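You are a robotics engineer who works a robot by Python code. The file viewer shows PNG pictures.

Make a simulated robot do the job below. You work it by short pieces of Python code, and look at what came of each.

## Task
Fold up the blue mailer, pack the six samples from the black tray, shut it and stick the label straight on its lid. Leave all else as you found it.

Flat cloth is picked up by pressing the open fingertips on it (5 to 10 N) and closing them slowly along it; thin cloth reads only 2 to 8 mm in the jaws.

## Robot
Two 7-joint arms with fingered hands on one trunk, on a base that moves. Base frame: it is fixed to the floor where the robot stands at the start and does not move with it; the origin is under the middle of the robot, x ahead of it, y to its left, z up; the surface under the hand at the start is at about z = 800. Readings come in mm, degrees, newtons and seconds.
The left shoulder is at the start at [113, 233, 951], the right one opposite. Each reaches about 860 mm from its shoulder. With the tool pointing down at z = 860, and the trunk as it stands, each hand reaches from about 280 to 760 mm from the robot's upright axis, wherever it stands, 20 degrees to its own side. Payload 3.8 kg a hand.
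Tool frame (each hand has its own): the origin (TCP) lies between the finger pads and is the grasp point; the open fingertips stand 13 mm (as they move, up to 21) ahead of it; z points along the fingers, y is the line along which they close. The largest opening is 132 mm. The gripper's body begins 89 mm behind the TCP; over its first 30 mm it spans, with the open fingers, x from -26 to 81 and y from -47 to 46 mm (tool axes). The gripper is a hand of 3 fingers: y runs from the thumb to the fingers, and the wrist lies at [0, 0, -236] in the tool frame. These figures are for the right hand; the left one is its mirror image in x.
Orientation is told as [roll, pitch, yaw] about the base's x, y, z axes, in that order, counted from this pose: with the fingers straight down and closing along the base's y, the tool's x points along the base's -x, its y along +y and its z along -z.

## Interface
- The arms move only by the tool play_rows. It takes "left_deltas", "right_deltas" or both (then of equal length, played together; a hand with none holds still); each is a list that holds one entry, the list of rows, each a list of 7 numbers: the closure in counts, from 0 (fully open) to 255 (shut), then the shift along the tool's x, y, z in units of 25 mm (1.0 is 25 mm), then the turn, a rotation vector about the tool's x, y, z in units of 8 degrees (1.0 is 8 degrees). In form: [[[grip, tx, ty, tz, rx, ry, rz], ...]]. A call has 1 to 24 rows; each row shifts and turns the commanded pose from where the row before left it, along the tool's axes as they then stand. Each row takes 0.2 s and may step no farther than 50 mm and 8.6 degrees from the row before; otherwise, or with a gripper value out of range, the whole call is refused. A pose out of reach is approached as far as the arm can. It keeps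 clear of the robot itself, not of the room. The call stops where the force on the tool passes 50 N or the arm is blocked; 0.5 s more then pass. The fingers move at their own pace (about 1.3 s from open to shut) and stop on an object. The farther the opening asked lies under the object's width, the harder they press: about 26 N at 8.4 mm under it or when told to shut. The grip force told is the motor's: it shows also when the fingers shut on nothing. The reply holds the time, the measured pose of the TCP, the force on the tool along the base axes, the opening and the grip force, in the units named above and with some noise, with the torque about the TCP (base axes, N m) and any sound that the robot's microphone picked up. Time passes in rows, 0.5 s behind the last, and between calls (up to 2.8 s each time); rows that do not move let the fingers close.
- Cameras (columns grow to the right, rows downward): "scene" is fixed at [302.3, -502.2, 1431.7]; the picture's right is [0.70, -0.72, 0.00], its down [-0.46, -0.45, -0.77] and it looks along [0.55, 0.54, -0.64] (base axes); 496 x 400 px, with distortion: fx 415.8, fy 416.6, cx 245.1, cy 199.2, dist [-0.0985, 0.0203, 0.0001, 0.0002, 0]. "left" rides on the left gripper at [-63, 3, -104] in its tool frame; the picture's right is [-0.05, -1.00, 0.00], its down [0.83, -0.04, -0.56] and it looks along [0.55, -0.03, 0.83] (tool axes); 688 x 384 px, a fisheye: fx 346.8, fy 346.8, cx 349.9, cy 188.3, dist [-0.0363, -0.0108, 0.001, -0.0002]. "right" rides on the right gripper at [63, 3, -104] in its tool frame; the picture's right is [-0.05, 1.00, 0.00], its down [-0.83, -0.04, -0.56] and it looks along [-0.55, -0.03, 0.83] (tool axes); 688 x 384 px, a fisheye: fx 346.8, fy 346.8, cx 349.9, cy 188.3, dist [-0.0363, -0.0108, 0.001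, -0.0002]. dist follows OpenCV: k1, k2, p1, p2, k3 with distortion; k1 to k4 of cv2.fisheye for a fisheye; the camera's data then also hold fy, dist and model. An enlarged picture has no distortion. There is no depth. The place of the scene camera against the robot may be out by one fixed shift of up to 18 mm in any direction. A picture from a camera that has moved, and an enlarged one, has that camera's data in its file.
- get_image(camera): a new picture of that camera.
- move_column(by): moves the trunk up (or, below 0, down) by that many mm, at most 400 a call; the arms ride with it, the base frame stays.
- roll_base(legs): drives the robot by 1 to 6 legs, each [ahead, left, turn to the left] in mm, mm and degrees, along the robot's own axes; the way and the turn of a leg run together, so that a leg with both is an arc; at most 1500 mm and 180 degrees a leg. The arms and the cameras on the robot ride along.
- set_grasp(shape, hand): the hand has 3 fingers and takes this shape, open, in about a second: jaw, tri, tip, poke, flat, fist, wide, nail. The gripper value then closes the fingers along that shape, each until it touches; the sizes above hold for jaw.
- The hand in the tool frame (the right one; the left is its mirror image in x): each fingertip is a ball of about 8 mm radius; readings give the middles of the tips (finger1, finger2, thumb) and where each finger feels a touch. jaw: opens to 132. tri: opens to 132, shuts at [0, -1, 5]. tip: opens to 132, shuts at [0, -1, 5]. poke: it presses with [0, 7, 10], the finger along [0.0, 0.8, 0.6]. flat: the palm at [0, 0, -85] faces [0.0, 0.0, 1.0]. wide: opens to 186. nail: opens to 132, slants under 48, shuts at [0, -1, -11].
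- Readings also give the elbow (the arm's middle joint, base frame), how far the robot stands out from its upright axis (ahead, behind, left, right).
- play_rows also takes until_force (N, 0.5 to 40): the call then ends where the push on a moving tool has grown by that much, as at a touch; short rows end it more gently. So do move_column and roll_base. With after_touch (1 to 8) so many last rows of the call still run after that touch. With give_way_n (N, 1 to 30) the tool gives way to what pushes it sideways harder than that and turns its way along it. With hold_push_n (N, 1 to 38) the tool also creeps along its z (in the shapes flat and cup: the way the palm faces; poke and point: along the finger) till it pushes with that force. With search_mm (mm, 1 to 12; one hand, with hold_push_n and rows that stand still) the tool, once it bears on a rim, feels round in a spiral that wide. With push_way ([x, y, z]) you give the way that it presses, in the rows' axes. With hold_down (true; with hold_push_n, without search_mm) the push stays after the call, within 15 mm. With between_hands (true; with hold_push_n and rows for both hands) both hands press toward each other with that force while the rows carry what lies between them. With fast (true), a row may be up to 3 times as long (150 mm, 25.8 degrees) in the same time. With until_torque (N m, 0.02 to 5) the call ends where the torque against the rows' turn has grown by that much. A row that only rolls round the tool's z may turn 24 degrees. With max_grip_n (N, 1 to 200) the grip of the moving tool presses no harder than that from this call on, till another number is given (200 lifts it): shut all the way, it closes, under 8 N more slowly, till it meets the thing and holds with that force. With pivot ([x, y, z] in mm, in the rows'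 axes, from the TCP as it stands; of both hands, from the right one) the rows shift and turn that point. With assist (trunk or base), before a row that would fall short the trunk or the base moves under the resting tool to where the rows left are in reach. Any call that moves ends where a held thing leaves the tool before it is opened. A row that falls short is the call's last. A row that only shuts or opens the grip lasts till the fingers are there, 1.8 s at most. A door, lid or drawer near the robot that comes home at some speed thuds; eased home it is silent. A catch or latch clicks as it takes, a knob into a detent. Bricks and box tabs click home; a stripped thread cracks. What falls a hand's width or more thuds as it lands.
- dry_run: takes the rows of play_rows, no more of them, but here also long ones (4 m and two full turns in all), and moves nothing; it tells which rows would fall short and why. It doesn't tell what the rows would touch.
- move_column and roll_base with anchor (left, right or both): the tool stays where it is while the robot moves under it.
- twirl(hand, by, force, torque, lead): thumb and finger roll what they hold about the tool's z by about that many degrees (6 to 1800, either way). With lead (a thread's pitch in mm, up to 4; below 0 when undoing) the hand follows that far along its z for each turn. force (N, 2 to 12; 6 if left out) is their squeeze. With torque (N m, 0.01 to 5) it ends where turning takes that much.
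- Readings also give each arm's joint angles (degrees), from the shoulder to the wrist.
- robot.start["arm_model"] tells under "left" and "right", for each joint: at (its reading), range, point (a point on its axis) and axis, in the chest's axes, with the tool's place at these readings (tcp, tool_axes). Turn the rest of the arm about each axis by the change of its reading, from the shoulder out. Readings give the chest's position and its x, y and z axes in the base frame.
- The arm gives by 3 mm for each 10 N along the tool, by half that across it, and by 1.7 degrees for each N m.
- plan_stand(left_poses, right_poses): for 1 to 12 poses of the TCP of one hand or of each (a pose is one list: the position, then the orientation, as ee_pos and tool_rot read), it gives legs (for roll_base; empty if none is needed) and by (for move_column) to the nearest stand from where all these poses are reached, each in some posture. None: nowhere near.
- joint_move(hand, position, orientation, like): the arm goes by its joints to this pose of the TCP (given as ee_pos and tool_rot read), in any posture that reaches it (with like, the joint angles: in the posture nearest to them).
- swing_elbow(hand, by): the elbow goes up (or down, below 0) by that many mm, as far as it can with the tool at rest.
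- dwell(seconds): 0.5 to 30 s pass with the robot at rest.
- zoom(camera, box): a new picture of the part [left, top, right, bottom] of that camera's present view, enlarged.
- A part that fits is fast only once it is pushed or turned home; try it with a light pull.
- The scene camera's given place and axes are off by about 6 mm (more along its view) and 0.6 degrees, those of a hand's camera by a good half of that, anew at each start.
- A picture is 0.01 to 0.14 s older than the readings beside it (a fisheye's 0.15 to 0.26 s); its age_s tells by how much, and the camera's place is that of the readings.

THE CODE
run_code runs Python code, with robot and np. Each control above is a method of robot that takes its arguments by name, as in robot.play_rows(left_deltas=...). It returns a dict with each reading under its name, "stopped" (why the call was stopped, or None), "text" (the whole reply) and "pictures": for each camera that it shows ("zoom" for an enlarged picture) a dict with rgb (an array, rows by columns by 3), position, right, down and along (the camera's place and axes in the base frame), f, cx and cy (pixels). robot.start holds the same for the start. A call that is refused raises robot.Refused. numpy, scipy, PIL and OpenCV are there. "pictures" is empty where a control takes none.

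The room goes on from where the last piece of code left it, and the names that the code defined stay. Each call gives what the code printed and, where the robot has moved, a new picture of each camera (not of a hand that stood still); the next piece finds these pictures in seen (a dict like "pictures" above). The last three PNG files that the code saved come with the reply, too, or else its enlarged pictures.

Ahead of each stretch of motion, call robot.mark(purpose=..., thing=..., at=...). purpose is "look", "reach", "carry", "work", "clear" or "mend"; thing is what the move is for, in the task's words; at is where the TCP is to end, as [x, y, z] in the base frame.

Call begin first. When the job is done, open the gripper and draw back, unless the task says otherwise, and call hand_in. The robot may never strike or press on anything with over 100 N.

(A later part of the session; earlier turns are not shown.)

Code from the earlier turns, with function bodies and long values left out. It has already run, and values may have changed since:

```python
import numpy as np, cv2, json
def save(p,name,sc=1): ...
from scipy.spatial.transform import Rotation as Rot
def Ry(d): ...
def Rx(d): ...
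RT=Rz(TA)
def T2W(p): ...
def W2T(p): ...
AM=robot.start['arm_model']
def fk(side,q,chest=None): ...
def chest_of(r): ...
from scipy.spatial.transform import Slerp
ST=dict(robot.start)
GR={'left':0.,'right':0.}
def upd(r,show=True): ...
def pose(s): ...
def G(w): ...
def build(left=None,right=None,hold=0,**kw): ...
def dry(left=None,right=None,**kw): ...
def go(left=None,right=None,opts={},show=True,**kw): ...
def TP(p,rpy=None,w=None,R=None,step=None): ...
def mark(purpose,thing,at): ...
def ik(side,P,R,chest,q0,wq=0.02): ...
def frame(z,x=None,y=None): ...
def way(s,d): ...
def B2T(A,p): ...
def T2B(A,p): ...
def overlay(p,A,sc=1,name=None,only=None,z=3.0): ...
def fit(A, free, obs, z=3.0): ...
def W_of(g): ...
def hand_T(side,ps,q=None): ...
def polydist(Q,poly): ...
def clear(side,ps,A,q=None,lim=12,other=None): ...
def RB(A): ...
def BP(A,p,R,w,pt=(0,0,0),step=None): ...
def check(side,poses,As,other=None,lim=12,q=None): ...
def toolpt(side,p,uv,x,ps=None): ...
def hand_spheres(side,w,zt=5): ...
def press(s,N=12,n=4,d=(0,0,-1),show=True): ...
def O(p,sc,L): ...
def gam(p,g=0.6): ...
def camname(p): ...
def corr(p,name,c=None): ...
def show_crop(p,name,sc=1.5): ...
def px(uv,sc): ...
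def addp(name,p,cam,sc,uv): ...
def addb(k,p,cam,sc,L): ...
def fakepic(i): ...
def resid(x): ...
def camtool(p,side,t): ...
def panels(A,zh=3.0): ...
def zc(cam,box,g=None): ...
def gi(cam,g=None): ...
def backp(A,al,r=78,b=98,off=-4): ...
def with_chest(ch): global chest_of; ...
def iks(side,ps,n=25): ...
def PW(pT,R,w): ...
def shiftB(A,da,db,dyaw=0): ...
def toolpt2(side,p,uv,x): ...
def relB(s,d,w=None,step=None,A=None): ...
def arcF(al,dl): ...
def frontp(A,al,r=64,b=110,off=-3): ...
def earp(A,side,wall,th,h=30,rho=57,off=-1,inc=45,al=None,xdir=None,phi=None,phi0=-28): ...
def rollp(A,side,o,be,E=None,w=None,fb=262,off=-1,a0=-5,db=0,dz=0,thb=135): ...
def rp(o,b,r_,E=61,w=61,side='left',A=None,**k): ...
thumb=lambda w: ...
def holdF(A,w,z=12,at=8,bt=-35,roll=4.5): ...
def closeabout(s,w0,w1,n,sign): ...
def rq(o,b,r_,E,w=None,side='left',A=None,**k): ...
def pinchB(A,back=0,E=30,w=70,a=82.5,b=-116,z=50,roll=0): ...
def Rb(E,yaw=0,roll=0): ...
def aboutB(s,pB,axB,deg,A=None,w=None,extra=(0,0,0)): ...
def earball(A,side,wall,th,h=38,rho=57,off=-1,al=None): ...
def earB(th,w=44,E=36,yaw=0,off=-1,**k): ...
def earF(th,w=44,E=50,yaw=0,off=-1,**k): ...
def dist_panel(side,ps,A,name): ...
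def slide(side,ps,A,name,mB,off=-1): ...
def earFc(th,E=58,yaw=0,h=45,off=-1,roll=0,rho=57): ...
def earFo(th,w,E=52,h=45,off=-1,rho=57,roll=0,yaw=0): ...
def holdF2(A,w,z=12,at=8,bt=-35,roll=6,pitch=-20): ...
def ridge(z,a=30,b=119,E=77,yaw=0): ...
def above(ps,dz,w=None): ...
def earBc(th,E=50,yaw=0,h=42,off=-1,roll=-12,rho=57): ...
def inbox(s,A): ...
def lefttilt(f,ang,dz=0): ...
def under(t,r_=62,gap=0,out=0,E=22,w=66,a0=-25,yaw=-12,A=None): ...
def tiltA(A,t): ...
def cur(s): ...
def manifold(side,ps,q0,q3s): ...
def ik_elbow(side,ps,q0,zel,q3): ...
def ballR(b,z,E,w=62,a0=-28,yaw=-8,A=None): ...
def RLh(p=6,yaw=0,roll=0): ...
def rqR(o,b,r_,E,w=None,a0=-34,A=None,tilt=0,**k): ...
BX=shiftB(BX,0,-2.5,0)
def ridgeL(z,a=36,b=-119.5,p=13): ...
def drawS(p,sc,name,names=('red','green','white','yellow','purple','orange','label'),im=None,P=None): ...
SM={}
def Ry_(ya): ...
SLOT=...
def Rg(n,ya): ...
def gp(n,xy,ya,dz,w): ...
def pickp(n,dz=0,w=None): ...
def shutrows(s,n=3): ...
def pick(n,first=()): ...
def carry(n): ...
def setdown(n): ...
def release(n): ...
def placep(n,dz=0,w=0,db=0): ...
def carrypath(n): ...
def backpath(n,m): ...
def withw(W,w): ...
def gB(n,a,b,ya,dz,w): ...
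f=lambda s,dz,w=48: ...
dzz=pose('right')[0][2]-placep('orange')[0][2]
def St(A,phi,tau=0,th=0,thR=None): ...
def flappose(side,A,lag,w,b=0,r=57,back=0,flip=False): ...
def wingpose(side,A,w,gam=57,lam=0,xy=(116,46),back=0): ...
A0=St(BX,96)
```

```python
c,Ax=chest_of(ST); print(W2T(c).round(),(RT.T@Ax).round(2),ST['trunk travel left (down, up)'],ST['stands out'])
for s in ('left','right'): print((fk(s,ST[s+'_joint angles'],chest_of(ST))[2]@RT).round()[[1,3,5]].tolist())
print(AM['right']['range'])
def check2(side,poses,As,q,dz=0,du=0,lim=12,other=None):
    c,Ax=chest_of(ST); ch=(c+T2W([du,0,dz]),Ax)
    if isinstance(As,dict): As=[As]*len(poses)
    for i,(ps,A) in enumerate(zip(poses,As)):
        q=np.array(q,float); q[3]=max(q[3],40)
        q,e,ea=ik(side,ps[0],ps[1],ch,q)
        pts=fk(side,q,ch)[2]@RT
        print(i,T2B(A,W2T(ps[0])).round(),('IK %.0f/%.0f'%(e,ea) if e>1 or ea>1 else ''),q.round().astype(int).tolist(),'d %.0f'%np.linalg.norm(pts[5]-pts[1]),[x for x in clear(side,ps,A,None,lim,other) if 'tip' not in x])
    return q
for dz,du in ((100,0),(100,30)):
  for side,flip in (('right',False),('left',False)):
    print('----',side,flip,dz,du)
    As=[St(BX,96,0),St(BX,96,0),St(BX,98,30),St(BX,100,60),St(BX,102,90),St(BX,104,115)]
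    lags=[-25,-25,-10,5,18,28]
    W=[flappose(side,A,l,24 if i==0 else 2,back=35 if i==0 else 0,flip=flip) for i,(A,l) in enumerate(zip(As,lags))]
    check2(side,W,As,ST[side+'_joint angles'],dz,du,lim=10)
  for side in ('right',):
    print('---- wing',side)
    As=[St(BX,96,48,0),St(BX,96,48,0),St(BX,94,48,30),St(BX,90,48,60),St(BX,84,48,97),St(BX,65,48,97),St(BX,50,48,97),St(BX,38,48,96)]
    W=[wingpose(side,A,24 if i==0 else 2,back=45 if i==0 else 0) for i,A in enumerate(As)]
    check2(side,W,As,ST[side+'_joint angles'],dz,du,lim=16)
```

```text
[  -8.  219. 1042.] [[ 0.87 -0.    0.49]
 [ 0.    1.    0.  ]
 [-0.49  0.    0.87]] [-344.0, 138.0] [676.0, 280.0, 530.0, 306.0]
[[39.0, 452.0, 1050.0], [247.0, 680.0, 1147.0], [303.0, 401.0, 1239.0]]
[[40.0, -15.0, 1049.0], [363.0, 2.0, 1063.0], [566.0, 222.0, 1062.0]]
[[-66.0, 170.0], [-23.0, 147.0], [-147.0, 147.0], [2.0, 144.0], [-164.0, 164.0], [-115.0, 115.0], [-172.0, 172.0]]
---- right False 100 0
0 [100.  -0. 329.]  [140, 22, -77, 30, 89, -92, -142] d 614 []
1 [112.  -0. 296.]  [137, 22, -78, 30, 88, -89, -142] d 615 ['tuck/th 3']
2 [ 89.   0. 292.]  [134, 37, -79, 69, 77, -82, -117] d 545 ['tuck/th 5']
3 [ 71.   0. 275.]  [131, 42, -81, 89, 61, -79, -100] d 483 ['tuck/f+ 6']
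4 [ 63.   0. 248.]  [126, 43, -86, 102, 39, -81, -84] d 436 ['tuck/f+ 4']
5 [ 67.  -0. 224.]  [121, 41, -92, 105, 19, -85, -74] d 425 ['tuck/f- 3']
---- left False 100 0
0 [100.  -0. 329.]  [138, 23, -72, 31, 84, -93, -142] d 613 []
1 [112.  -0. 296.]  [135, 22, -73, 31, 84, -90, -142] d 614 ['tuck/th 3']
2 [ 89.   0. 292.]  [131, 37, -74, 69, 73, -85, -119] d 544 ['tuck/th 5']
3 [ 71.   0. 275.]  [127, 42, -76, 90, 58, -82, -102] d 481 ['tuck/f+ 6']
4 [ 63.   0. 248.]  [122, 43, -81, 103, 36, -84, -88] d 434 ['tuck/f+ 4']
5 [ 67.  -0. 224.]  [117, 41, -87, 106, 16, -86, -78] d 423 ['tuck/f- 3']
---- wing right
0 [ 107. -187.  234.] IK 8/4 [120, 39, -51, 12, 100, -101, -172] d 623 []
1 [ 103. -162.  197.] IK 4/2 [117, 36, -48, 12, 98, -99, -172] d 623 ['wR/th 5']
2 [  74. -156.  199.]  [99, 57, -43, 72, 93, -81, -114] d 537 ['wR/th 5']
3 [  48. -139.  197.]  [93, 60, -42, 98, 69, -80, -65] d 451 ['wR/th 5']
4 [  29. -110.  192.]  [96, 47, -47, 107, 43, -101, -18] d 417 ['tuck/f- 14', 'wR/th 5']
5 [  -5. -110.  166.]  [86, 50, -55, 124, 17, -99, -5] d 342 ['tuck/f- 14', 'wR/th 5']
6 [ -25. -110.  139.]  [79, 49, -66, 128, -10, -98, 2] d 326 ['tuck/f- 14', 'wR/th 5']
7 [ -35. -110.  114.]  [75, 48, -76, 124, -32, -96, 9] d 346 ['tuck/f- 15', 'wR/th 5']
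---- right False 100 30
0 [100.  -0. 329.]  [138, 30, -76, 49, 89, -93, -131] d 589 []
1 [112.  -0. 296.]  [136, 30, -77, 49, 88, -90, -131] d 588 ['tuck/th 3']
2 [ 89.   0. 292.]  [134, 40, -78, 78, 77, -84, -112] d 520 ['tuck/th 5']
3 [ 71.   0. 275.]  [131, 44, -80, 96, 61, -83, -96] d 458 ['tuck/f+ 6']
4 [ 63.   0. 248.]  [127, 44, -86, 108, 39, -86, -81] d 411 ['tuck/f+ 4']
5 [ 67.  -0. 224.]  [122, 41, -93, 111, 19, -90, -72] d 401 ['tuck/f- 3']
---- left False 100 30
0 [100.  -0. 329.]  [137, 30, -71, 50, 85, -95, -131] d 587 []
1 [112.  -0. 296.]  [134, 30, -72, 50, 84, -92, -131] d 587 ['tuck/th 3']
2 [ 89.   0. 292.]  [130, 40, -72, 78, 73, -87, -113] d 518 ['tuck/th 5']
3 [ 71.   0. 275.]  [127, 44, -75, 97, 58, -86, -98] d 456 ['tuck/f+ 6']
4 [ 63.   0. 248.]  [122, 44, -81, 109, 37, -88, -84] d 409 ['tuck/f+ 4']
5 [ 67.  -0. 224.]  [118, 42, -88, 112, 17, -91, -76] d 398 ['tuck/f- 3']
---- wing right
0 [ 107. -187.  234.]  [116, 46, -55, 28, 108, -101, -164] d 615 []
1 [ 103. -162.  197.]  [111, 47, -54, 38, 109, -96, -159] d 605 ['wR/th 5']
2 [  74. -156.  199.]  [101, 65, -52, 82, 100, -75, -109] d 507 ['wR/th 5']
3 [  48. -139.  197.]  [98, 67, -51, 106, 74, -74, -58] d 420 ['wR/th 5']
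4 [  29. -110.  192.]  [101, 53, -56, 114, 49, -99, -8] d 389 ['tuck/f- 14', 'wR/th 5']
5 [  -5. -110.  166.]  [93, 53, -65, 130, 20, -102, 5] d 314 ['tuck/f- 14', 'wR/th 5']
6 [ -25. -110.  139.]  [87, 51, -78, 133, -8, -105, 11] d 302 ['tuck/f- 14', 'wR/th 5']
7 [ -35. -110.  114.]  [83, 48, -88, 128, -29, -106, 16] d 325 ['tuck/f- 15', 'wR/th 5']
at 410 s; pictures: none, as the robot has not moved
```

```python
for dz,du in ((0,0),(0,30)):
  for side,b in (('right',-50),('left',50)):
    print('----',side,dz,du)
    As=[St(BX,96,0),St(BX,96,0),St(BX,96,30),St(BX,98,60),St(BX,101,90),St(BX,104,115)]
    lags=[-32,-32,-15,0,15,28]
    W=[flappose(side,A,l,24 if i==0 else 2,b=b,back=35 if i==0 else 0) for i,(A,l) in enumerate(zip(As,lags))]
    check2(side,W,As,ST[side+'_joint angles'],dz,du,lim=10)
  for side in ('right',):
    print('---- wing',side)
    As=[St(BX,96,48,0),St(BX,96,48,0),St(BX,94,48,30),St(BX,90,48,60),St(BX,84,48,97),St(BX,65,48,97),St(BX,50,48,97),St(BX,38,48,96)]
    lam=[-20,-20,-8,4,15,18,18,18]
    for sg in (1,-1):
        W=[wingpose(side,A,24 if i==0 else 2,lam=sg*l,back=45 if i==0 else 0) for i,(A,l) in enumerate(zip(As,lam))]
        check2(side,W,As,ST[side+'_joint angles'],dz,du,lim=16); print()
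```

```text
---- right 0 0
0 [ 96. -50. 327.]  [146, 32, -76, 38, 88, -94, -142] d 605 []
1 [111. -50. 296.]  [143, 32, -77, 39, 87, -91, -142] d 604 ['tuck/th 2']
2 [ 81. -50. 292.]  [140, 46, -77, 75, 77, -85, -120] d 527 ['tuck/th 4']
3 [ 64. -50. 274.]  [137, 52, -78, 96, 62, -82, -104] d 459 ['tuck/f+ 6']
4 [ 60. -50. 248.]  [132, 54, -81, 108, 44, -82, -91] d 413 ['tuck/f+ 4']
5 [ 67. -50. 224.]  [128, 53, -85, 112, 29, -83, -83] d 398 ['tuck/f- 3']
---- left 0 0
0 [ 96.  50. 327.]  [145, 32, -71, 39, 83, -96, -143] d 604 []
1 [111.  50. 296.]  [141, 32, -72, 40, 83, -93, -142] d 604 ['tuck/th 2']
2 [ 81.  50. 292.]  [137, 46, -71, 76, 74, -88, -121] d 526 ['tuck/th 4']
3 [ 64.  50. 274.]  [133, 52, -72, 96, 60, -85, -106] d 458 ['tuck/f+ 6']
4 [ 60.  50. 248.]  [128, 54, -75, 108, 42, -84, -94] d 412 ['tuck/f+ 4']
5 [ 67.  50. 224.]  [123, 53, -80, 112, 27, -84, -87] d 396 ['tuck/f+ 3']
---- wing right
0 [ 123. -185.  230.] IK 50/22 [129, 41, -60, 11, 111, -108, -168] d 623 []
1 [ 104. -162.  196.] IK 39/17 [127, 39, -68, 11, 119, -108, -168] d 623 ['wR/f+ -2']
2 [  75. -157.  199.]  [123, 58, -68, 53, 119, -86, -125] d 582 ['wR/f+ 2']
3 [  48. -139.  197.]  [123, 68, -69, 95, 86, -74, -60] d 462 ['wR/th 4']
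4 [  29. -109.  192.]  [132, 49, -79, 94, 67, -101, -7] d 465 ['tuck/f- 11', 'wR/th 0']
5 [  -5. -108.  166.]  [129, 48, -85, 114, 49, -108, 15] d 388 ['tuck/palm 10', 'wR/th -1']
6 [ -24. -108.  139.]  [127, 45, -96, 122, 34, -115, 32] d 352 ['tuck/palm 10', 'wR/th -1']
7 [ -34. -109.  114.]  [138, 34, -120, 123, 35, -115, 58] d 351 ['tuck/palm 11', 'wR/th -1']

0 [  90. -185.  233.]  [117, 60, -51, 59, 104, -87, -143] d 570 []
1 [ 101. -162.  197.]  [114, 58, -52, 59, 102, -83, -143] d 568 ['wR/th -1']
2 [  74. -156.  199.]  [114, 63, -55, 76, 96, -81, -106] d 526 ['wR/th 2']
3 [  48. -140.  197.]  [113, 66, -55, 91, 89, -77, -69] d 477 ['wR/f+ 4']
4 [  29. -111.  192.]  [111, 64, -54, 108, 67, -81, -19] d 413 ['wR/f+ 0']
5 [  -5. -111.  166.]  [97, 70, -53, 130, 39, -74, -5] d 316 ['wR/f+ -1']
6 [ -25. -111.  139.]  [85, 68, -57, 138, 7, -75, 2] d 277 ['wR/f+ -1']
7 [ -35. -112.  114.]  [76, 66, -63, 138, -20, -73, 5] d 280 ['wR/f+ -1']

---- right 0 30
0 [ 96. -50. 327.]  [145, 39, -74, 53, 88, -96, -133] d 580 []
1 [111. -50. 296.]  [142, 39, -75, 54, 87, -93, -133] d 579 ['tuck/th 2']
2 [ 81. -50. 292.]  [140, 49, -75, 84, 77, -88, -115] d 502 ['tuck/th 4']
3 [ 64. -50. 274.]  [137, 54, -76, 103, 63, -86, -100] d 434 ['tuck/f+ 6']
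4 [ 60. -50. 248.]  [133, 55, -80, 114, 45, -87, -88] d 388 ['tuck/f+ 4']
5 [ 67. -50. 224.]  [128, 54, -85, 118, 29, -88, -81] d 371 ['tuck/f- 3']
---- left 0 30
0 [ 96.  50. 327.]  [143, 38, -69, 54, 84, -99, -134] d 580 []
1 [111.  50. 296.]  [140, 38, -70, 55, 83, -95, -134] d 578 ['tuck/th 2']
2 [ 81.  50. 292.]  [137, 49, -69, 84, 74, -91, -116] d 501 ['tuck/th 4']
3 [ 64.  50. 274.]  [133, 54, -71, 103, 60, -89, -102] d 433 ['tuck/f+ 6']
4 [ 60.  50. 248.]  [128, 55, -75, 114, 43, -89, -92] d 386 ['tuck/f+ 4']
5 [ 67.  50. 224.]  [124, 54, -79, 118, 27, -89, -85] d 370 ['tuck/f+ 3']
---- wing right
0 [ 123. -185.  230.] IK 40/17 [129, 41, -66, 11, 117, -112, -168] d 623 []
1 [ 104. -162.  196.] IK 29/12 [127, 39, -72, 11, 123, -113, -168] d 623 ['wR/f+ -2']
2 [  75. -157.  199.]  [123, 65, -72, 66, 122, -82, -120] d 553 ['wR/f+ 2']
3 [  48. -139.  197.]  [126, 72, -72, 103, 87, -73, -56] d 433 ['wR/th 4']
4 [  29. -109.  192.]  [135, 51, -82, 101, 71, -101, -1] d 439 ['tuck/f- 11', 'wR/th 0']
5 [  -5. -108.  166.]  [132, 49, -88, 120, 54, -110, 22] d 364 ['tuck/palm 10', 'wR/th -1']
6 [ -24. -108.  139.]  [135, 42, -103, 127, 43, -115, 43] d 330 ['tuck/palm 10', 'wR/th -1']
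7 [ -34. -109.  114.]  [143, 28, -124, 127, 44, -115, 68] d 330 ['tuck/palm 11', 'wR/th -1']

0 [  90. -185.  233.]  [113, 65, -49, 70, 105, -86, -137] d 542 []
1 [ 101. -162.  197.]  [111, 63, -50, 71, 103, -82, -137] d 540 ['wR/th -1']
2 [  74. -156.  199.]  [112, 67, -52, 85, 96, -81, -101] d 498 ['wR/th 2']
3 [  48. -140.  197.]  [111, 70, -53, 99, 89, -78, -64] d 449 ['wR/f+ 4']
4 [  29. -111.  192.]  [110, 66, -52, 115, 67, -84, -15] d 386 ['wR/f+ 0']
5 [  -5. -111.  166.]  [97, 71, -52, 136, 38, -78, -2] d 288 ['wR/f+ -1']
6 [ -25. -111.  139.]  [83, 68, -56, 144, 6, -81, 2] d 249 ['wR/f+ -1']
7 [ -35. -112.  114.]  [73, 65, -63, 143, -22, -78, 4] d 254 ['wR/f+ -1']
at 410 s; pictures: none, as the robot has not moved
```

```python
zs=zc('scene',[0,50,130,260],0.7); overlay(zs,BX,2.2,'o1.png',only=['lid','tuck','wR','wL','oR','B','F','sR'])
save(zs,'z1.png',2.2); print(zs['rgb'].shape)
pr=gi('right',0.7); overlay(pr,BX,1.6,'o2.png',only=['lid','wR','wL','B','F','sR','sL','iL','iR'])
```

```text
(394, 496, 3)
at 410 s; pictures: o1.png, z1.png, o2.png
```

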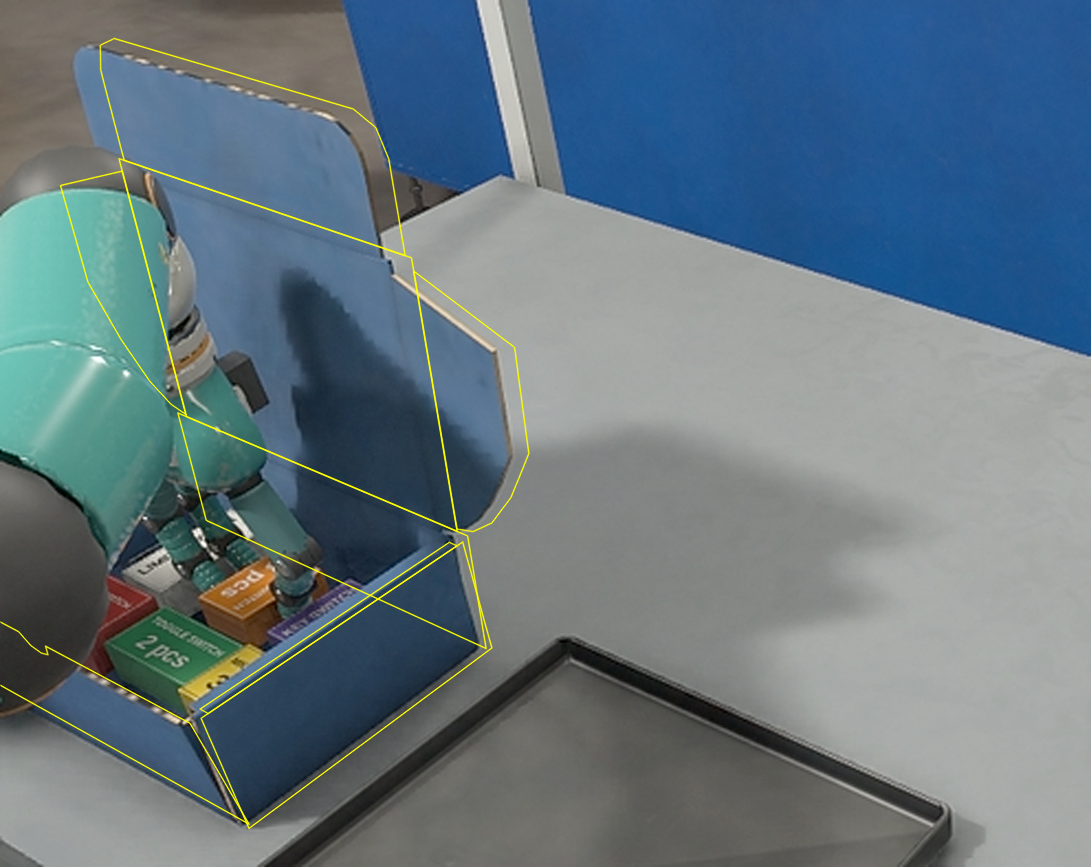

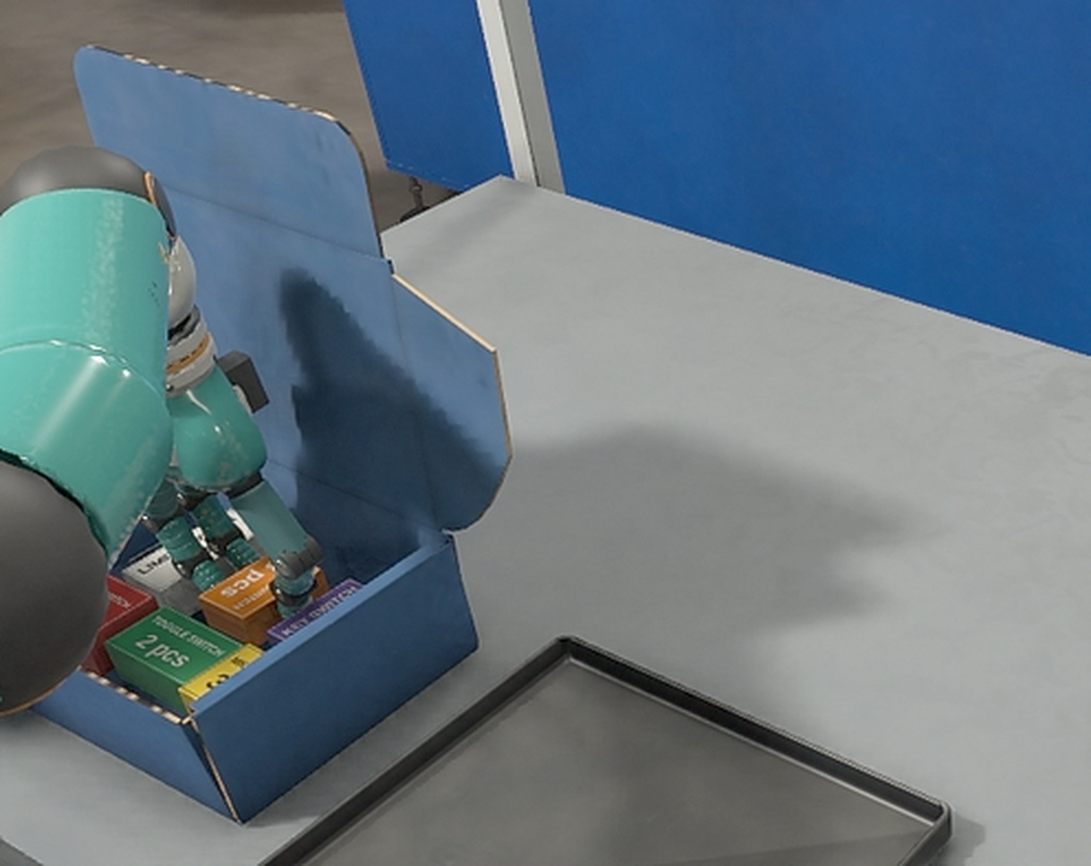

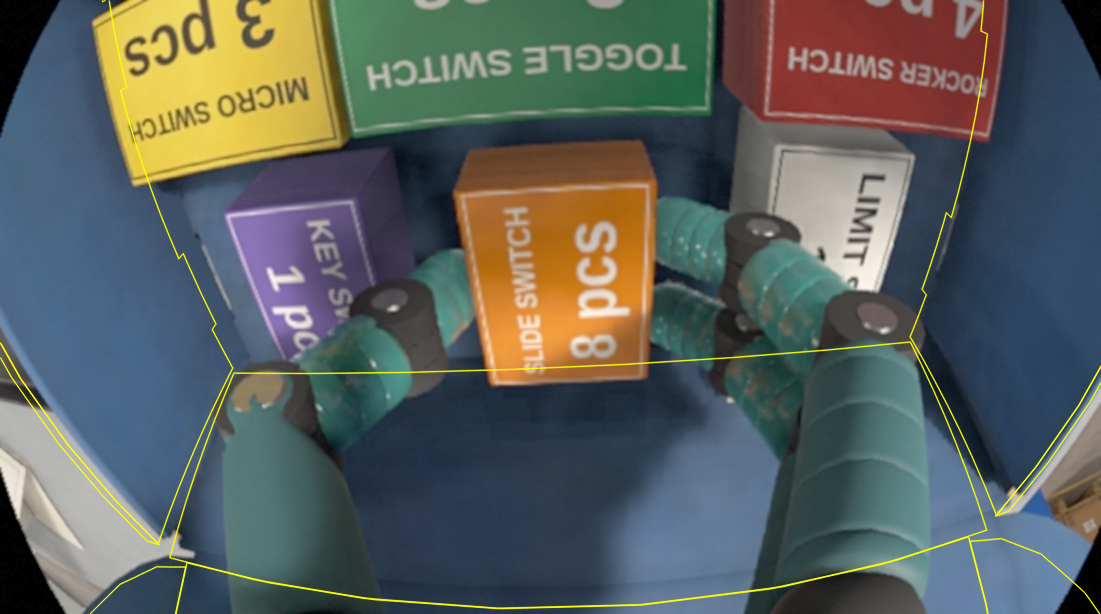

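```python
obs=O(zs,2.2,[('wR',(285,-179),(494,349)),('wR',(308,-114),(393,274)),('wR',(226,-179),(509,457)),('wR',(158,-114),(441,530)),('lid',(315,-114),(389,261)),
 ('oR',(-83,-124.5,0),(243,822)),('oR',(83,-124.5,0),(478,648)),('oR',(83,-200,0),(453,541)),('oR',(-83,-200,0),(196,716)),('tuck',(384,90),(90,47)),('tuck',(384,-90),(327,116))])
obs+=O(pr,1.6,[('B',(156.5,-114),(193,549)),('B',(156.5,114),(988,516))])
A1=fit(dict(BX,lid=0,tuck=0,wR=0),['u','v','yaw','B','lid','tuck','wR'],obs)
A2=fit(dict(BX,lid=0,tuck=0,wR=0),['u','v','yaw','B','lid'],obs)
overlay(zs,A2,2.2,'o1.png',only=['lid','tuck','wR','wL','oR','B','F','sR']); overlay(pr,A2,1.6,'o2.png',only=['lid','wR','wL','B','F','sR','sL','iL','iR']);
```

```text
{'u': 545.6, 'v': 228.3, 'yaw': -0.0, 'B': 87.2, 'lid': -2.6, 'tuck': 1.9, 'wR': 0.1} res [0.5 0.7 0.9 0.8 0.8 3.  3.6 1.2 1.7 3.3 2.  2.9 2.4]
{'u': 545.2, 'v': 228.1, 'yaw': 0.1, 'B': 86.8, 'lid': -1.7} res [0.8 1.1 1.  0.5 0.6 3.2 3.6 1.1 1.6 3.3 2.1 3.  2.4]
at 410 s; pictures: o1.png, o2.png
```

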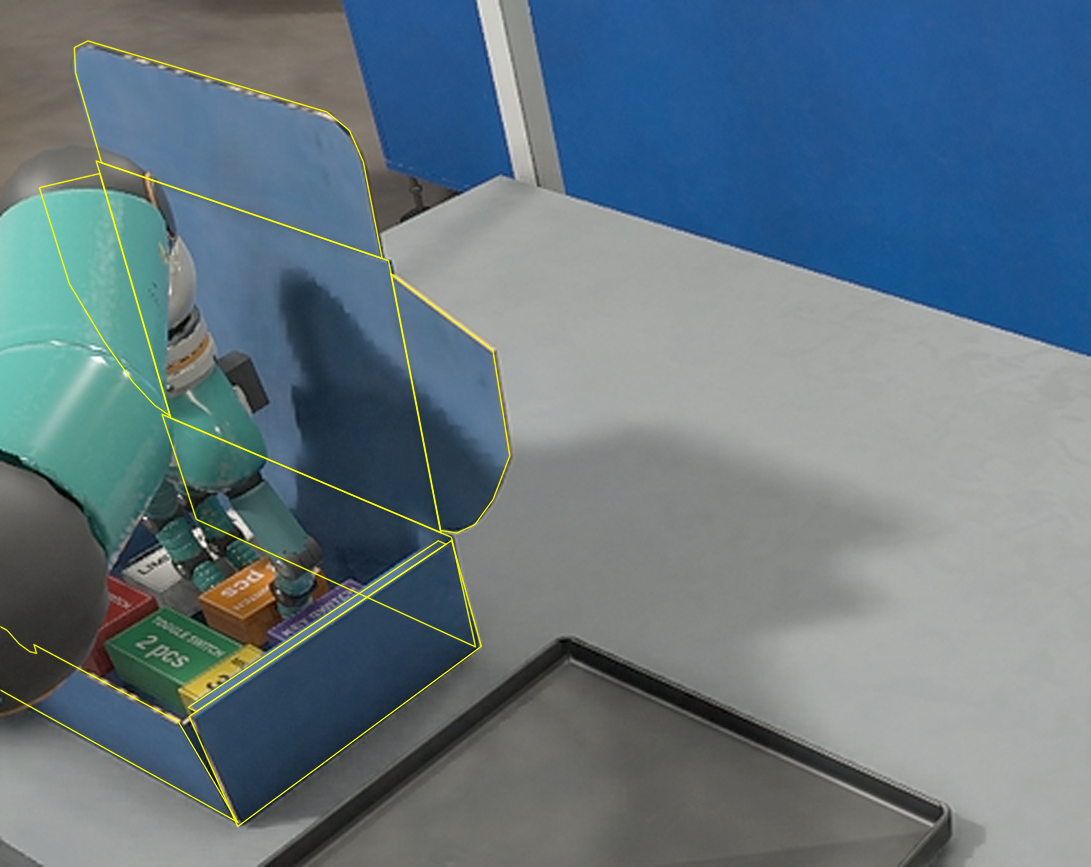

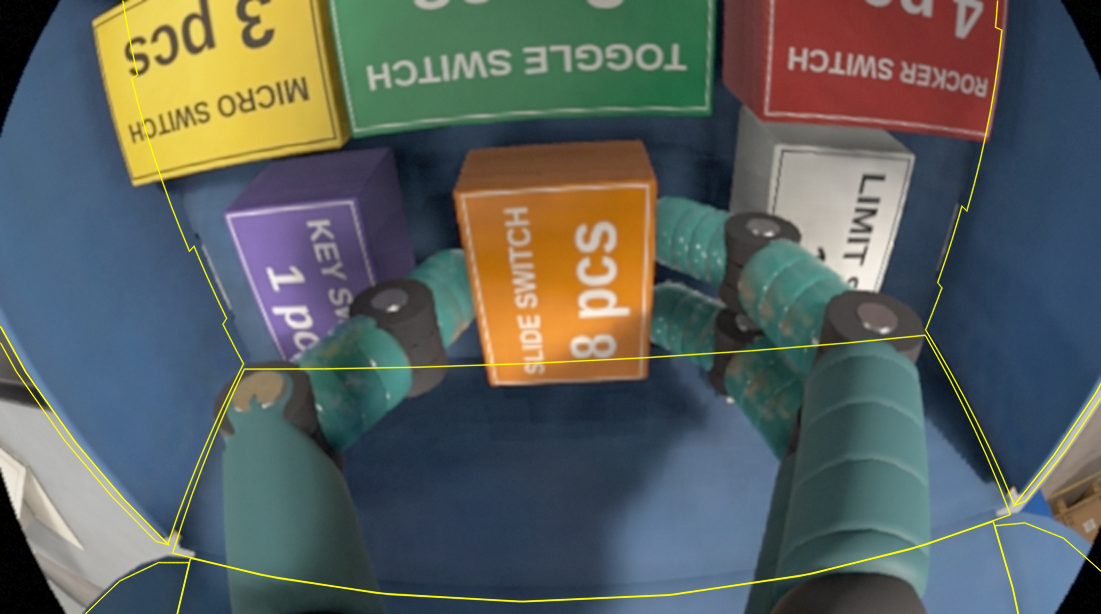

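```python
BX=A2; PH0=180-BX['B']-BX['lid']; print(PH0)
A0=St(BX,PH0)
WXY=(118,48)
w=ST['right_gripper_width']+5.5
P,R=pose('right'); pT=W2T(P); RTt=RT.T@R
Rpre=wingpose('right',A0,34,lam=15,xy=WXY,back=42)
def midp(a,b,t,p,w):
    Rm=Slerp([0,1],Rot.from_matrix([a[1],b[1]]))(t).as_matrix(); return (T2W(B2T(BX,p)),Rm,G(w))
r0=(P,R,G(w))
WR=[TP(pT+[0,0,36],R=RTt,w=w),TP(pT+[-4,-4,82],R=RTt,w=w),midp(r0,Rpre,0.25,(15,-70,165),36),midp(r0,Rpre,0.65,(35,-160,220),34),Rpre]
Lpre=flappose('left',A0,-30,32,b=50,r=55,back=0); Lpre=(Lpre[0]+T2W([-6,0,34]),Lpre[1],Lpre[2])
l0=cur('left')
WL=[midp(l0,Lpre,0.12,(-150,172,235),40),midp(l0,Lpre,0.45,(-70,140,295),36),midp(l0,Lpre,0.85,(40,75,335),32),Lpre]
def check_both(WL,WR,A,lim=15,**kw):
    seq,rows=build(WL,WR,**kw); ql=ST['left_joint angles']; qr=ST['right_joint angles']; ch=chest_of(ST)
    As=[A]*len(seq['left']) if isinstance(A,dict) else A
    for i,(a,b) in enumerate(zip(seq['left'],seq['right'])):
        ql=np.array(ql,float); qr=np.array(qr,float); ql[3]=max(ql[3],30); qr[3]=max(qr[3],30)
        ql,e1,_=ik('left',a[0],a[1],ch,ql); qr,e2,_=ik('right',b[0],b[1],ch,qr)
        print(i,T2B(BX,W2T(a[0])).round(),T2B(BX,W2T(b[0])).round(),'IK!' if max(e1,e2)>1 else '',clear('left',a,As[i],ql,lim,hand_T('right',b,qr)),clear('right',b,As[i],qr,lim))
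    print(ql.round(),qr.round())
GR['right']=G(w)
check_both(WL,WR,A0); dry(WL,WR); GR['right']=255
```

```text
94.9
0 [-161.  174.  224.] [37. -5. 47.]  [] []
1 [-145.  171.  240.] [35. -6. 88.]  [] []
2 [-127.  165.  255.] [ 31. -13. 119.]  [] []
3 [-110.  158.  270.] [ 25. -33. 140.]  [] []
4 [-91. 150. 283.] [ 18. -58. 157.]  [] []
5 [-73. 141. 294.] [ 14. -79. 171.]  [] []
6 [-54. 132. 303.] [  13. -100.  186.]  [] []
7 [-35. 121. 313.] [  17. -123.  199.]  [] []
8 [-16. 108. 322.] [  24. -143.  210.]  [] []
9 [  3.  96. 329.] [  32. -157.  218.]  [] []
10 [ 23.  84. 334.] [  42. -165.  223.]  [] []
11 [ 43.  73. 335.] [  53. -172.  228.]  [] []
12 [ 65.  64. 334.] [  66. -179.  232.]  [] ['wR/thtip 15']
13 [ 86.  54. 331.] [  80. -184.  234.]  [] []
14 [ 97.  50. 329.] [  88. -186.  234.]  [] []
[ 144.   32.  -67.   38.   80.  -98. -144.] [ 120.   58.  -54.   53.  107.  -90. -147.]
dry 15 rows: every row is in reach
left fingertips at the last pose, as now bent (base frame): [[531.0, 426.0, 1112.0], [538.0, 403.0, 1113.0], [588.0, 427.0, 1139.0]]
right fingertips at the last pose, as now bent (base frame): [[583.0, 178.0, 1020.0], [580.0, 198.0, 1033.0], [633.0, 193.0, 1034.0]]
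at 410 s; pictures: scene
```

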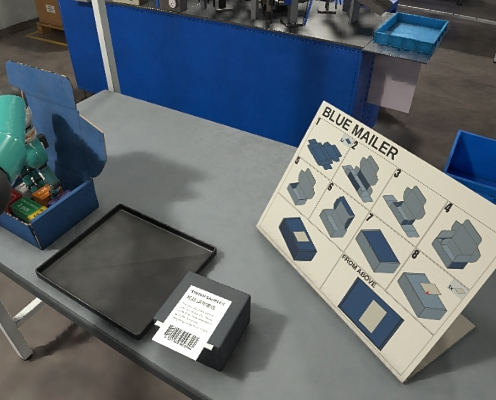

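```python
SM['orange']['W']=35.0
release('orange')
WR[3]=midp(r0,Rpre,0.65,(33,-168,222),34)
mark('reach','tuck flap and wing of the blue mailer',Lpre[0])
r=go(WL,WR)
pl=gi('left',0.7); pr=gi('right',0.7)
overlay(pl,A0,1.5,'o1.png'); overlay(pr,A0,1.5,'o2.png');
```

```text
opened to 40.9 [[12.8, 44.3, -3.1], None, None]
t 414.5 stopped: None
  > left joints allow a turn about the tool's z of: [20.0, -310.0]
  > right joints allow a turn about the tool's z of: [330.0, -20.0]
  L T [ 643.   279.5 1131.1] rpyT [-24.9  -0.1  90.1] F_T [ 0.3  0.4 -0.6] w 32.2 gf 0.0 q [145, 32, -71, 36, 84, -97, -145]
  R T [ 632.9   41.9 1033.7] rpyT [ -8.8 -32.9  86.4] F_T [-0.2  0.7 -0.3] w 33.1 gf 0.0 q [120, 58, -54, 52, 107, -91, -147]
at 415 s; pictures: scene, right, left, o1.png, o2.png
```

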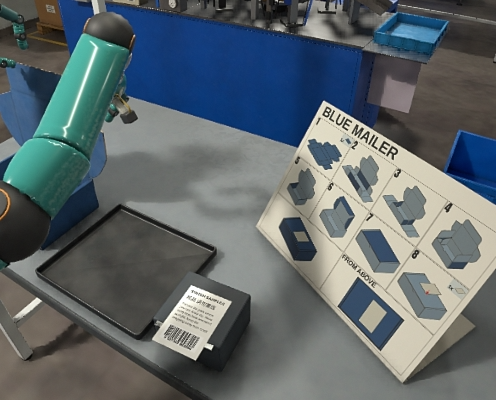

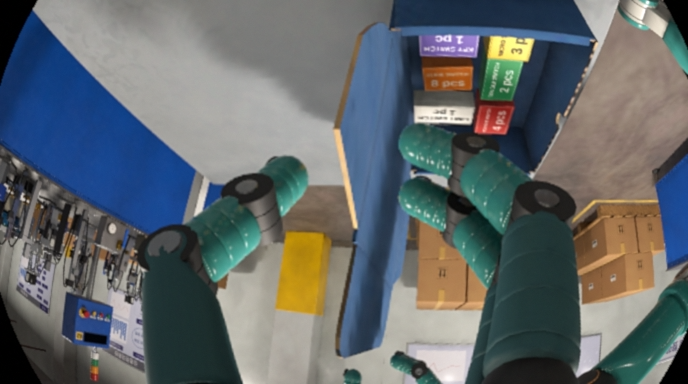

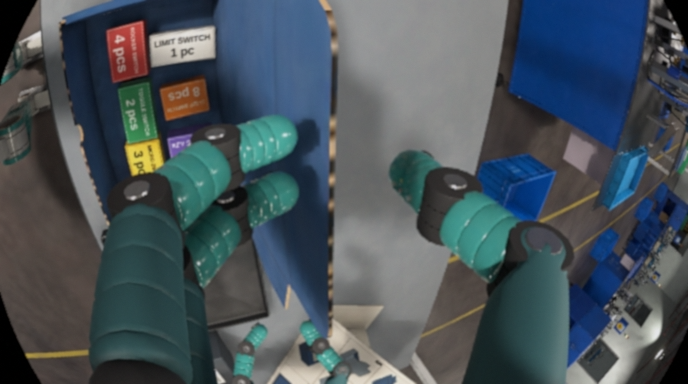

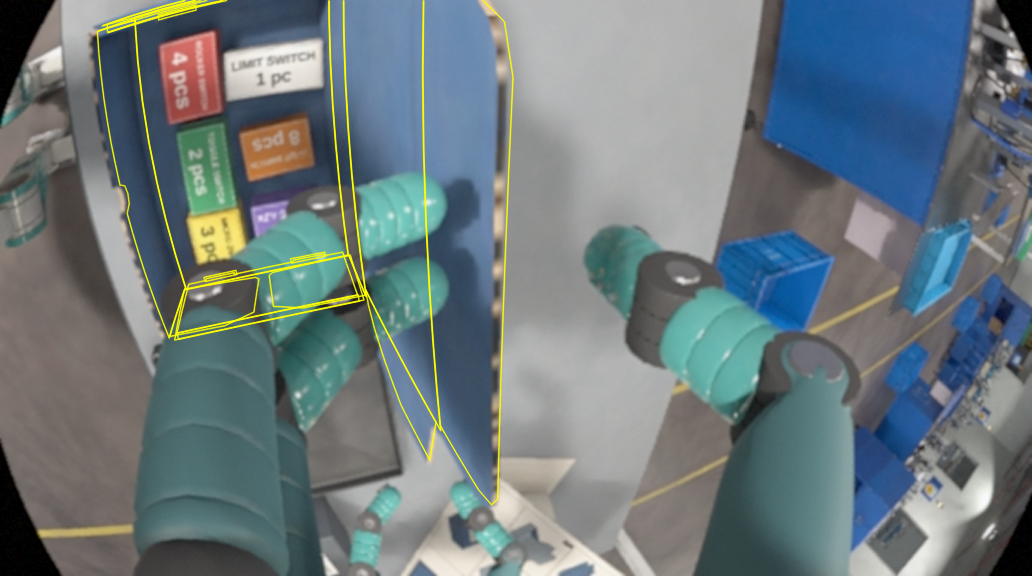

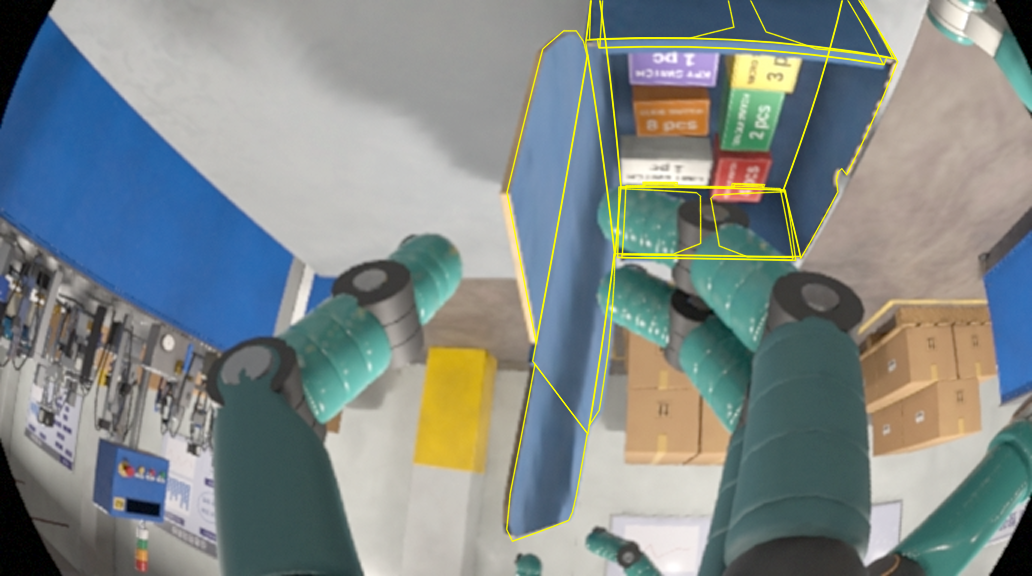

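```python
Af=St(BX,PH0-0.4)
g0=flappose('left',Af,-29,22,b=50,r=55)
mark('reach','tuck flap of the blue mailer',g0[0])
go(left=[g0],step=18,show=False)
r=upd(robot.play_rows(left_deltas=[shutrows('left',2)],max_grip_n=12)); GR['left']=255
print(np.array(ST['left_fingertips']).round(1))
```

```text
t 417.6 stopped: None
  > left_mean force: [-0.15, -0.13, 0.13]
  > left_touch: [[-11.9, 2.9, 7.4], [10.8, 2.5, 8.1], [0.0, -5.2, -2.2]]
  > right_mean force: [-0.25, 0.03, 0.07]
  > left joints allow a turn about the tool's z of: [30.0, -310.0]
  L T [ 645.7  277.3 1095.9] rpyT [-24.4   0.2  90.3] F_T [-0.4  0.7  0.1] w 5.2 gf 12.1 q [142, 35, -73, 44, 85, -94, -140]
  R T [ 632.8   42.  1033.7] rpyT [ -8.8 -32.9  86.4] F_T [ 0.4  0.1 -0.2] w 33.1 gf 0.0 q [120, 58, -54, 52, 107, -91, -147]
[[-12.3   7.5   4.1]
 [ 11.7   8.4   5. ]
 [  0.7 -10.3   2.6]]
at 418 s; pictures: scene, left
```

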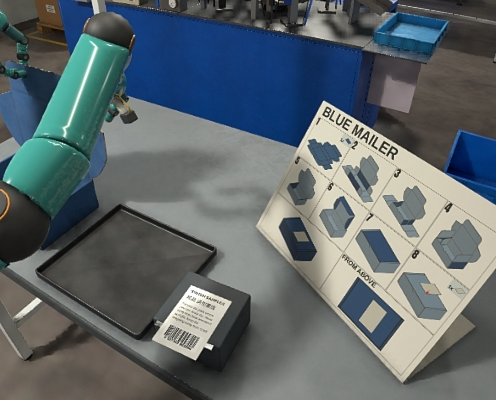

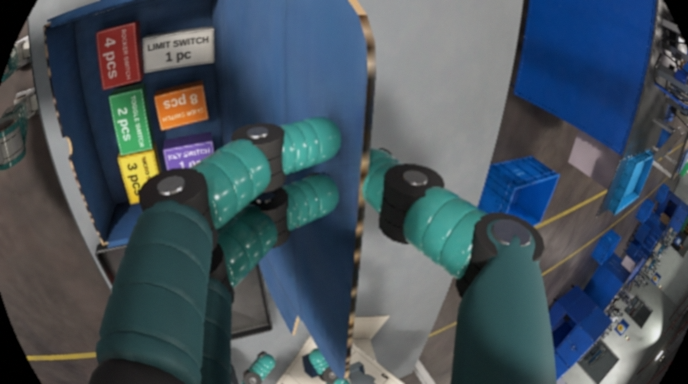

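```python
P,R=pose('left'); pin=T2B(BX,W2T(P+R@[0,-1,3.6])); M=panels(A0)['tuck'][0]; loc=(pin-M[:3,3])@M[:3,:3]; print(pin.round(1),loc.round(1))
rr=float(np.clip(loc[0]-315,52,57)); print(rr)
def fp(phi,tau,lag,w=0,back=0): return flappose('left',St(BX,phi,tau),lag,w,b=loc[1],r=rr,back=back)
W1=[fp(95,12,-24),fp(95.5,30,-15),fp(96.5,45,-8),fp(97.5,60,-1)]
mark('work','tuck flap of the blue mailer',fp(102,113,26)[0])
r=go(left=W1,step=14,astep=6,opts=dict(until_force=14))
pl=gi('left',0.7); overlay(pl,St(BX,97.5,60),1.5,'o1.png');
```

```text
[103.   49.1 292.3] [371.2  49.1   3.6]
56.18669143979048
t 420.2 stopped: None
  > left_touch: [[-11.9, -0.8, 6.6], [11.0, -0.5, 6.8], [0.4, -9.2, -2.3]]
  > left joints allow a turn about the tool's z of: [70.0, -360.0]
  L T [ 602.7  277.5 1080.1] rpyT [-54.4   0.2  89.8] F_T [-1.3  1.6 11.3] w 6.0 gf 12.4 q [137, 55, -77, 100, 60, -82, -102]
  R T [ 632.1   42.4 1034.7] rpyT [ -8.8 -32.9  86.5] F_T [ 0.2 -0.4  0.1] w 33.1 gf 0.1 q [120, 58, -54, 52, 107, -91, -147]
at 420 s; pictures: scene, left, o1.png
```

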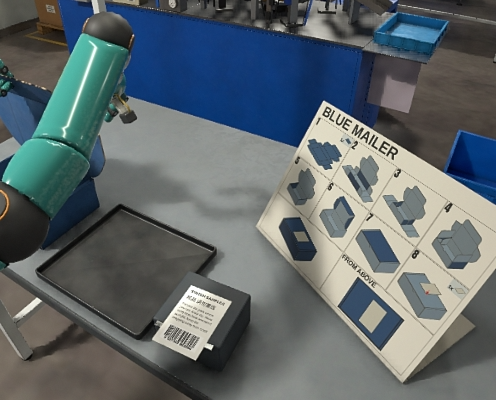

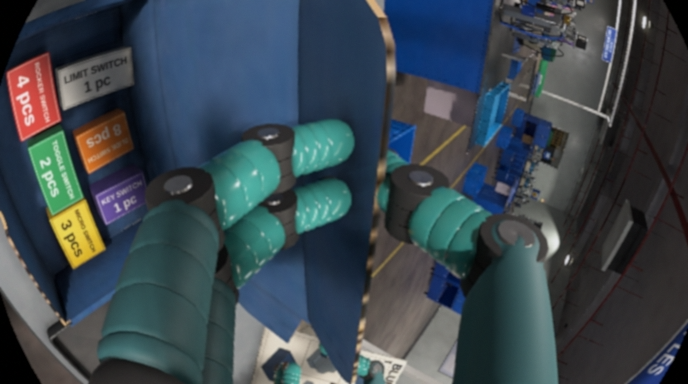

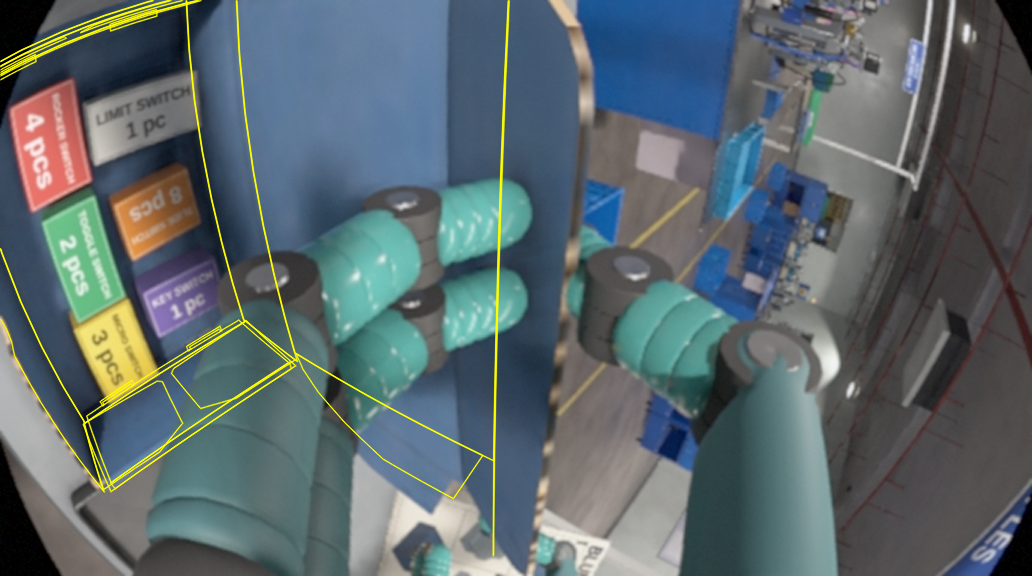

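```python
print(W2T(W1[-1][0]).round(1), np.array(ST['left_fingertips']).round(1), ST['left_torque'])
zs=zc('scene',[0,40,130,260],0.7); save(zs,'z1.png',2.2)
save(pl,'o1.png',1.5)
pr=gi('right',0.7); overlay(pr,St(BX,90,30),1.5,'o2.png',only=['lid','tuck','wR','B','F','sR']);
```

```text
[ 604.1  277.3 1074. ] [[-12.    4.5   3. ]
 [ 11.9   4.5   2.9]
 [ -0.2 -12.8   4.7]] [0.01, 0.02, -0.02]
at 420 s; pictures: z1.png, o1.png, o2.png
```

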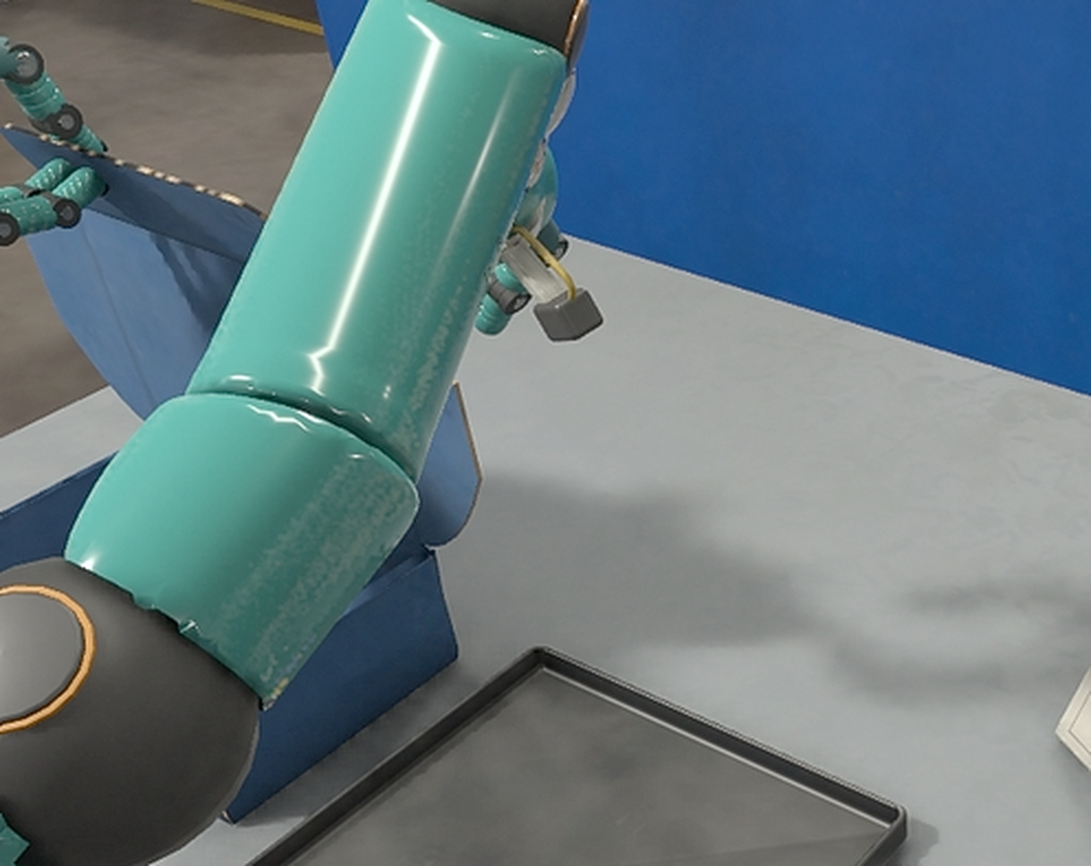

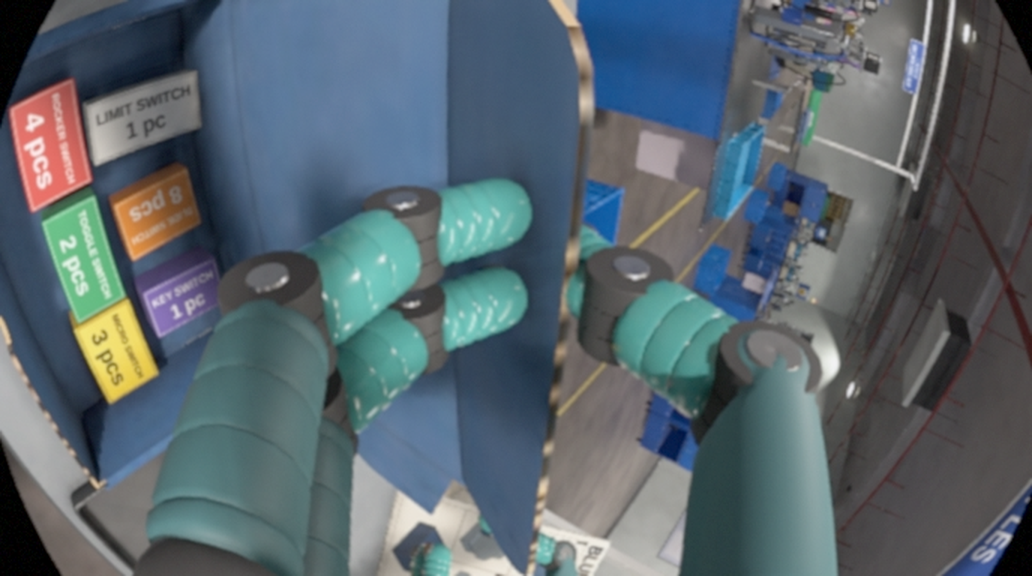

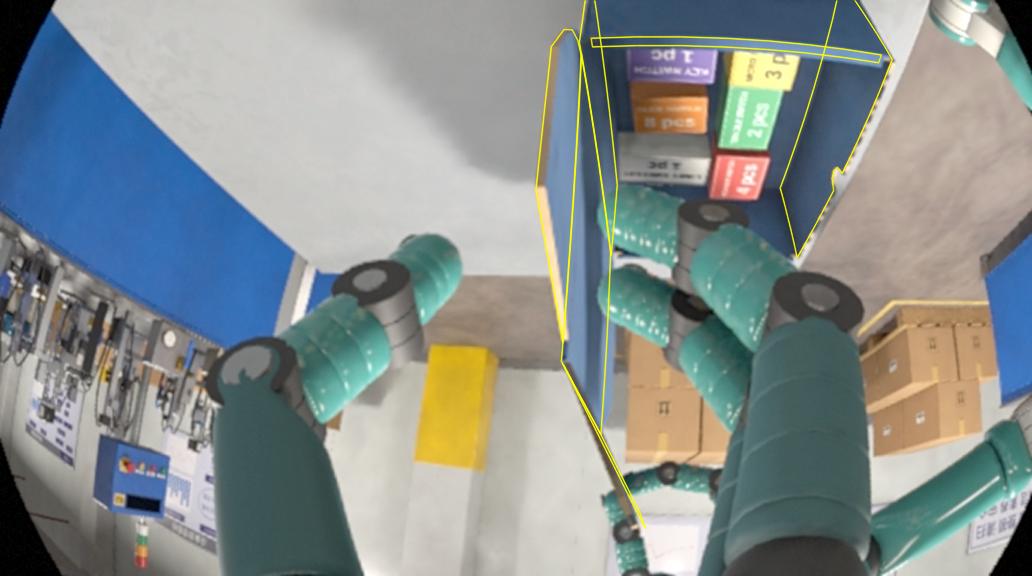

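```python
rr=54.0
W2=[fp(99,72,6),fp(100,85,13),fp(101.5,100,21),fp(103,114,28)]
mark('work','tuck flap of the blue mailer',W2[-1][0])
r=go(left=W2,step=12,astep=6,opts=dict(until_force=8))
print(W2T(W2[-1][0]).round(1), np.array(ST['left_fingertips']).round(1), ST['left_torque'])
pl=gi('left',0.7); overlay(pl,St(BX,103,114),1.5,'o1.png');
pr=gi('right',0.7); overlay(pr,St(BX,103,114),1.5,'o2.png',only=['lid','tuck','wR','B','F','sR']);
```

```text
t 423.0 stopped: stopped in row 6 (left hand): the force on the tool changed by as much as was asked; the commanded pose now lies on the row's line, as far along as the tool got
  > left_touch: [[-12.5, 0.8, 10.2], [10.8, 1.7, 9.0], [-0.1, -6.9, 0.6]]
  > left joints allow a turn about the tool's z of: [120.0, -350.0]
  > stopped in row 6 (left hand): the force on the tool changed by as much as was asked; the commanded pose now lies on the row's line, as far along as the tool got
  L T [ 605.   278.7 1040.7] rpyT [-71.3   0.2  90.1] F_T [0.  0.  3.5] w 3.6 gf 11.8 q [130, 56, -83, 113, 33, -83, -86]
  R T [ 632.5   42.4 1034.8] rpyT [ -8.8 -32.9  86.5] F_T [-0.1 -0.2 -1.2] w 33.1 gf 0.0 q [120, 58, -54, 52, 107, -91, -147]
[ 608.9  277.3 1025.9] [[-11.3   4.    3.3]
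 [ 11.6   4.8   3.4]
 [  0.  -11.6   3.7]] [-0.03, 0.17, 0.01]
at 423 s; pictures: scene, left, o1.png, o2.png
```

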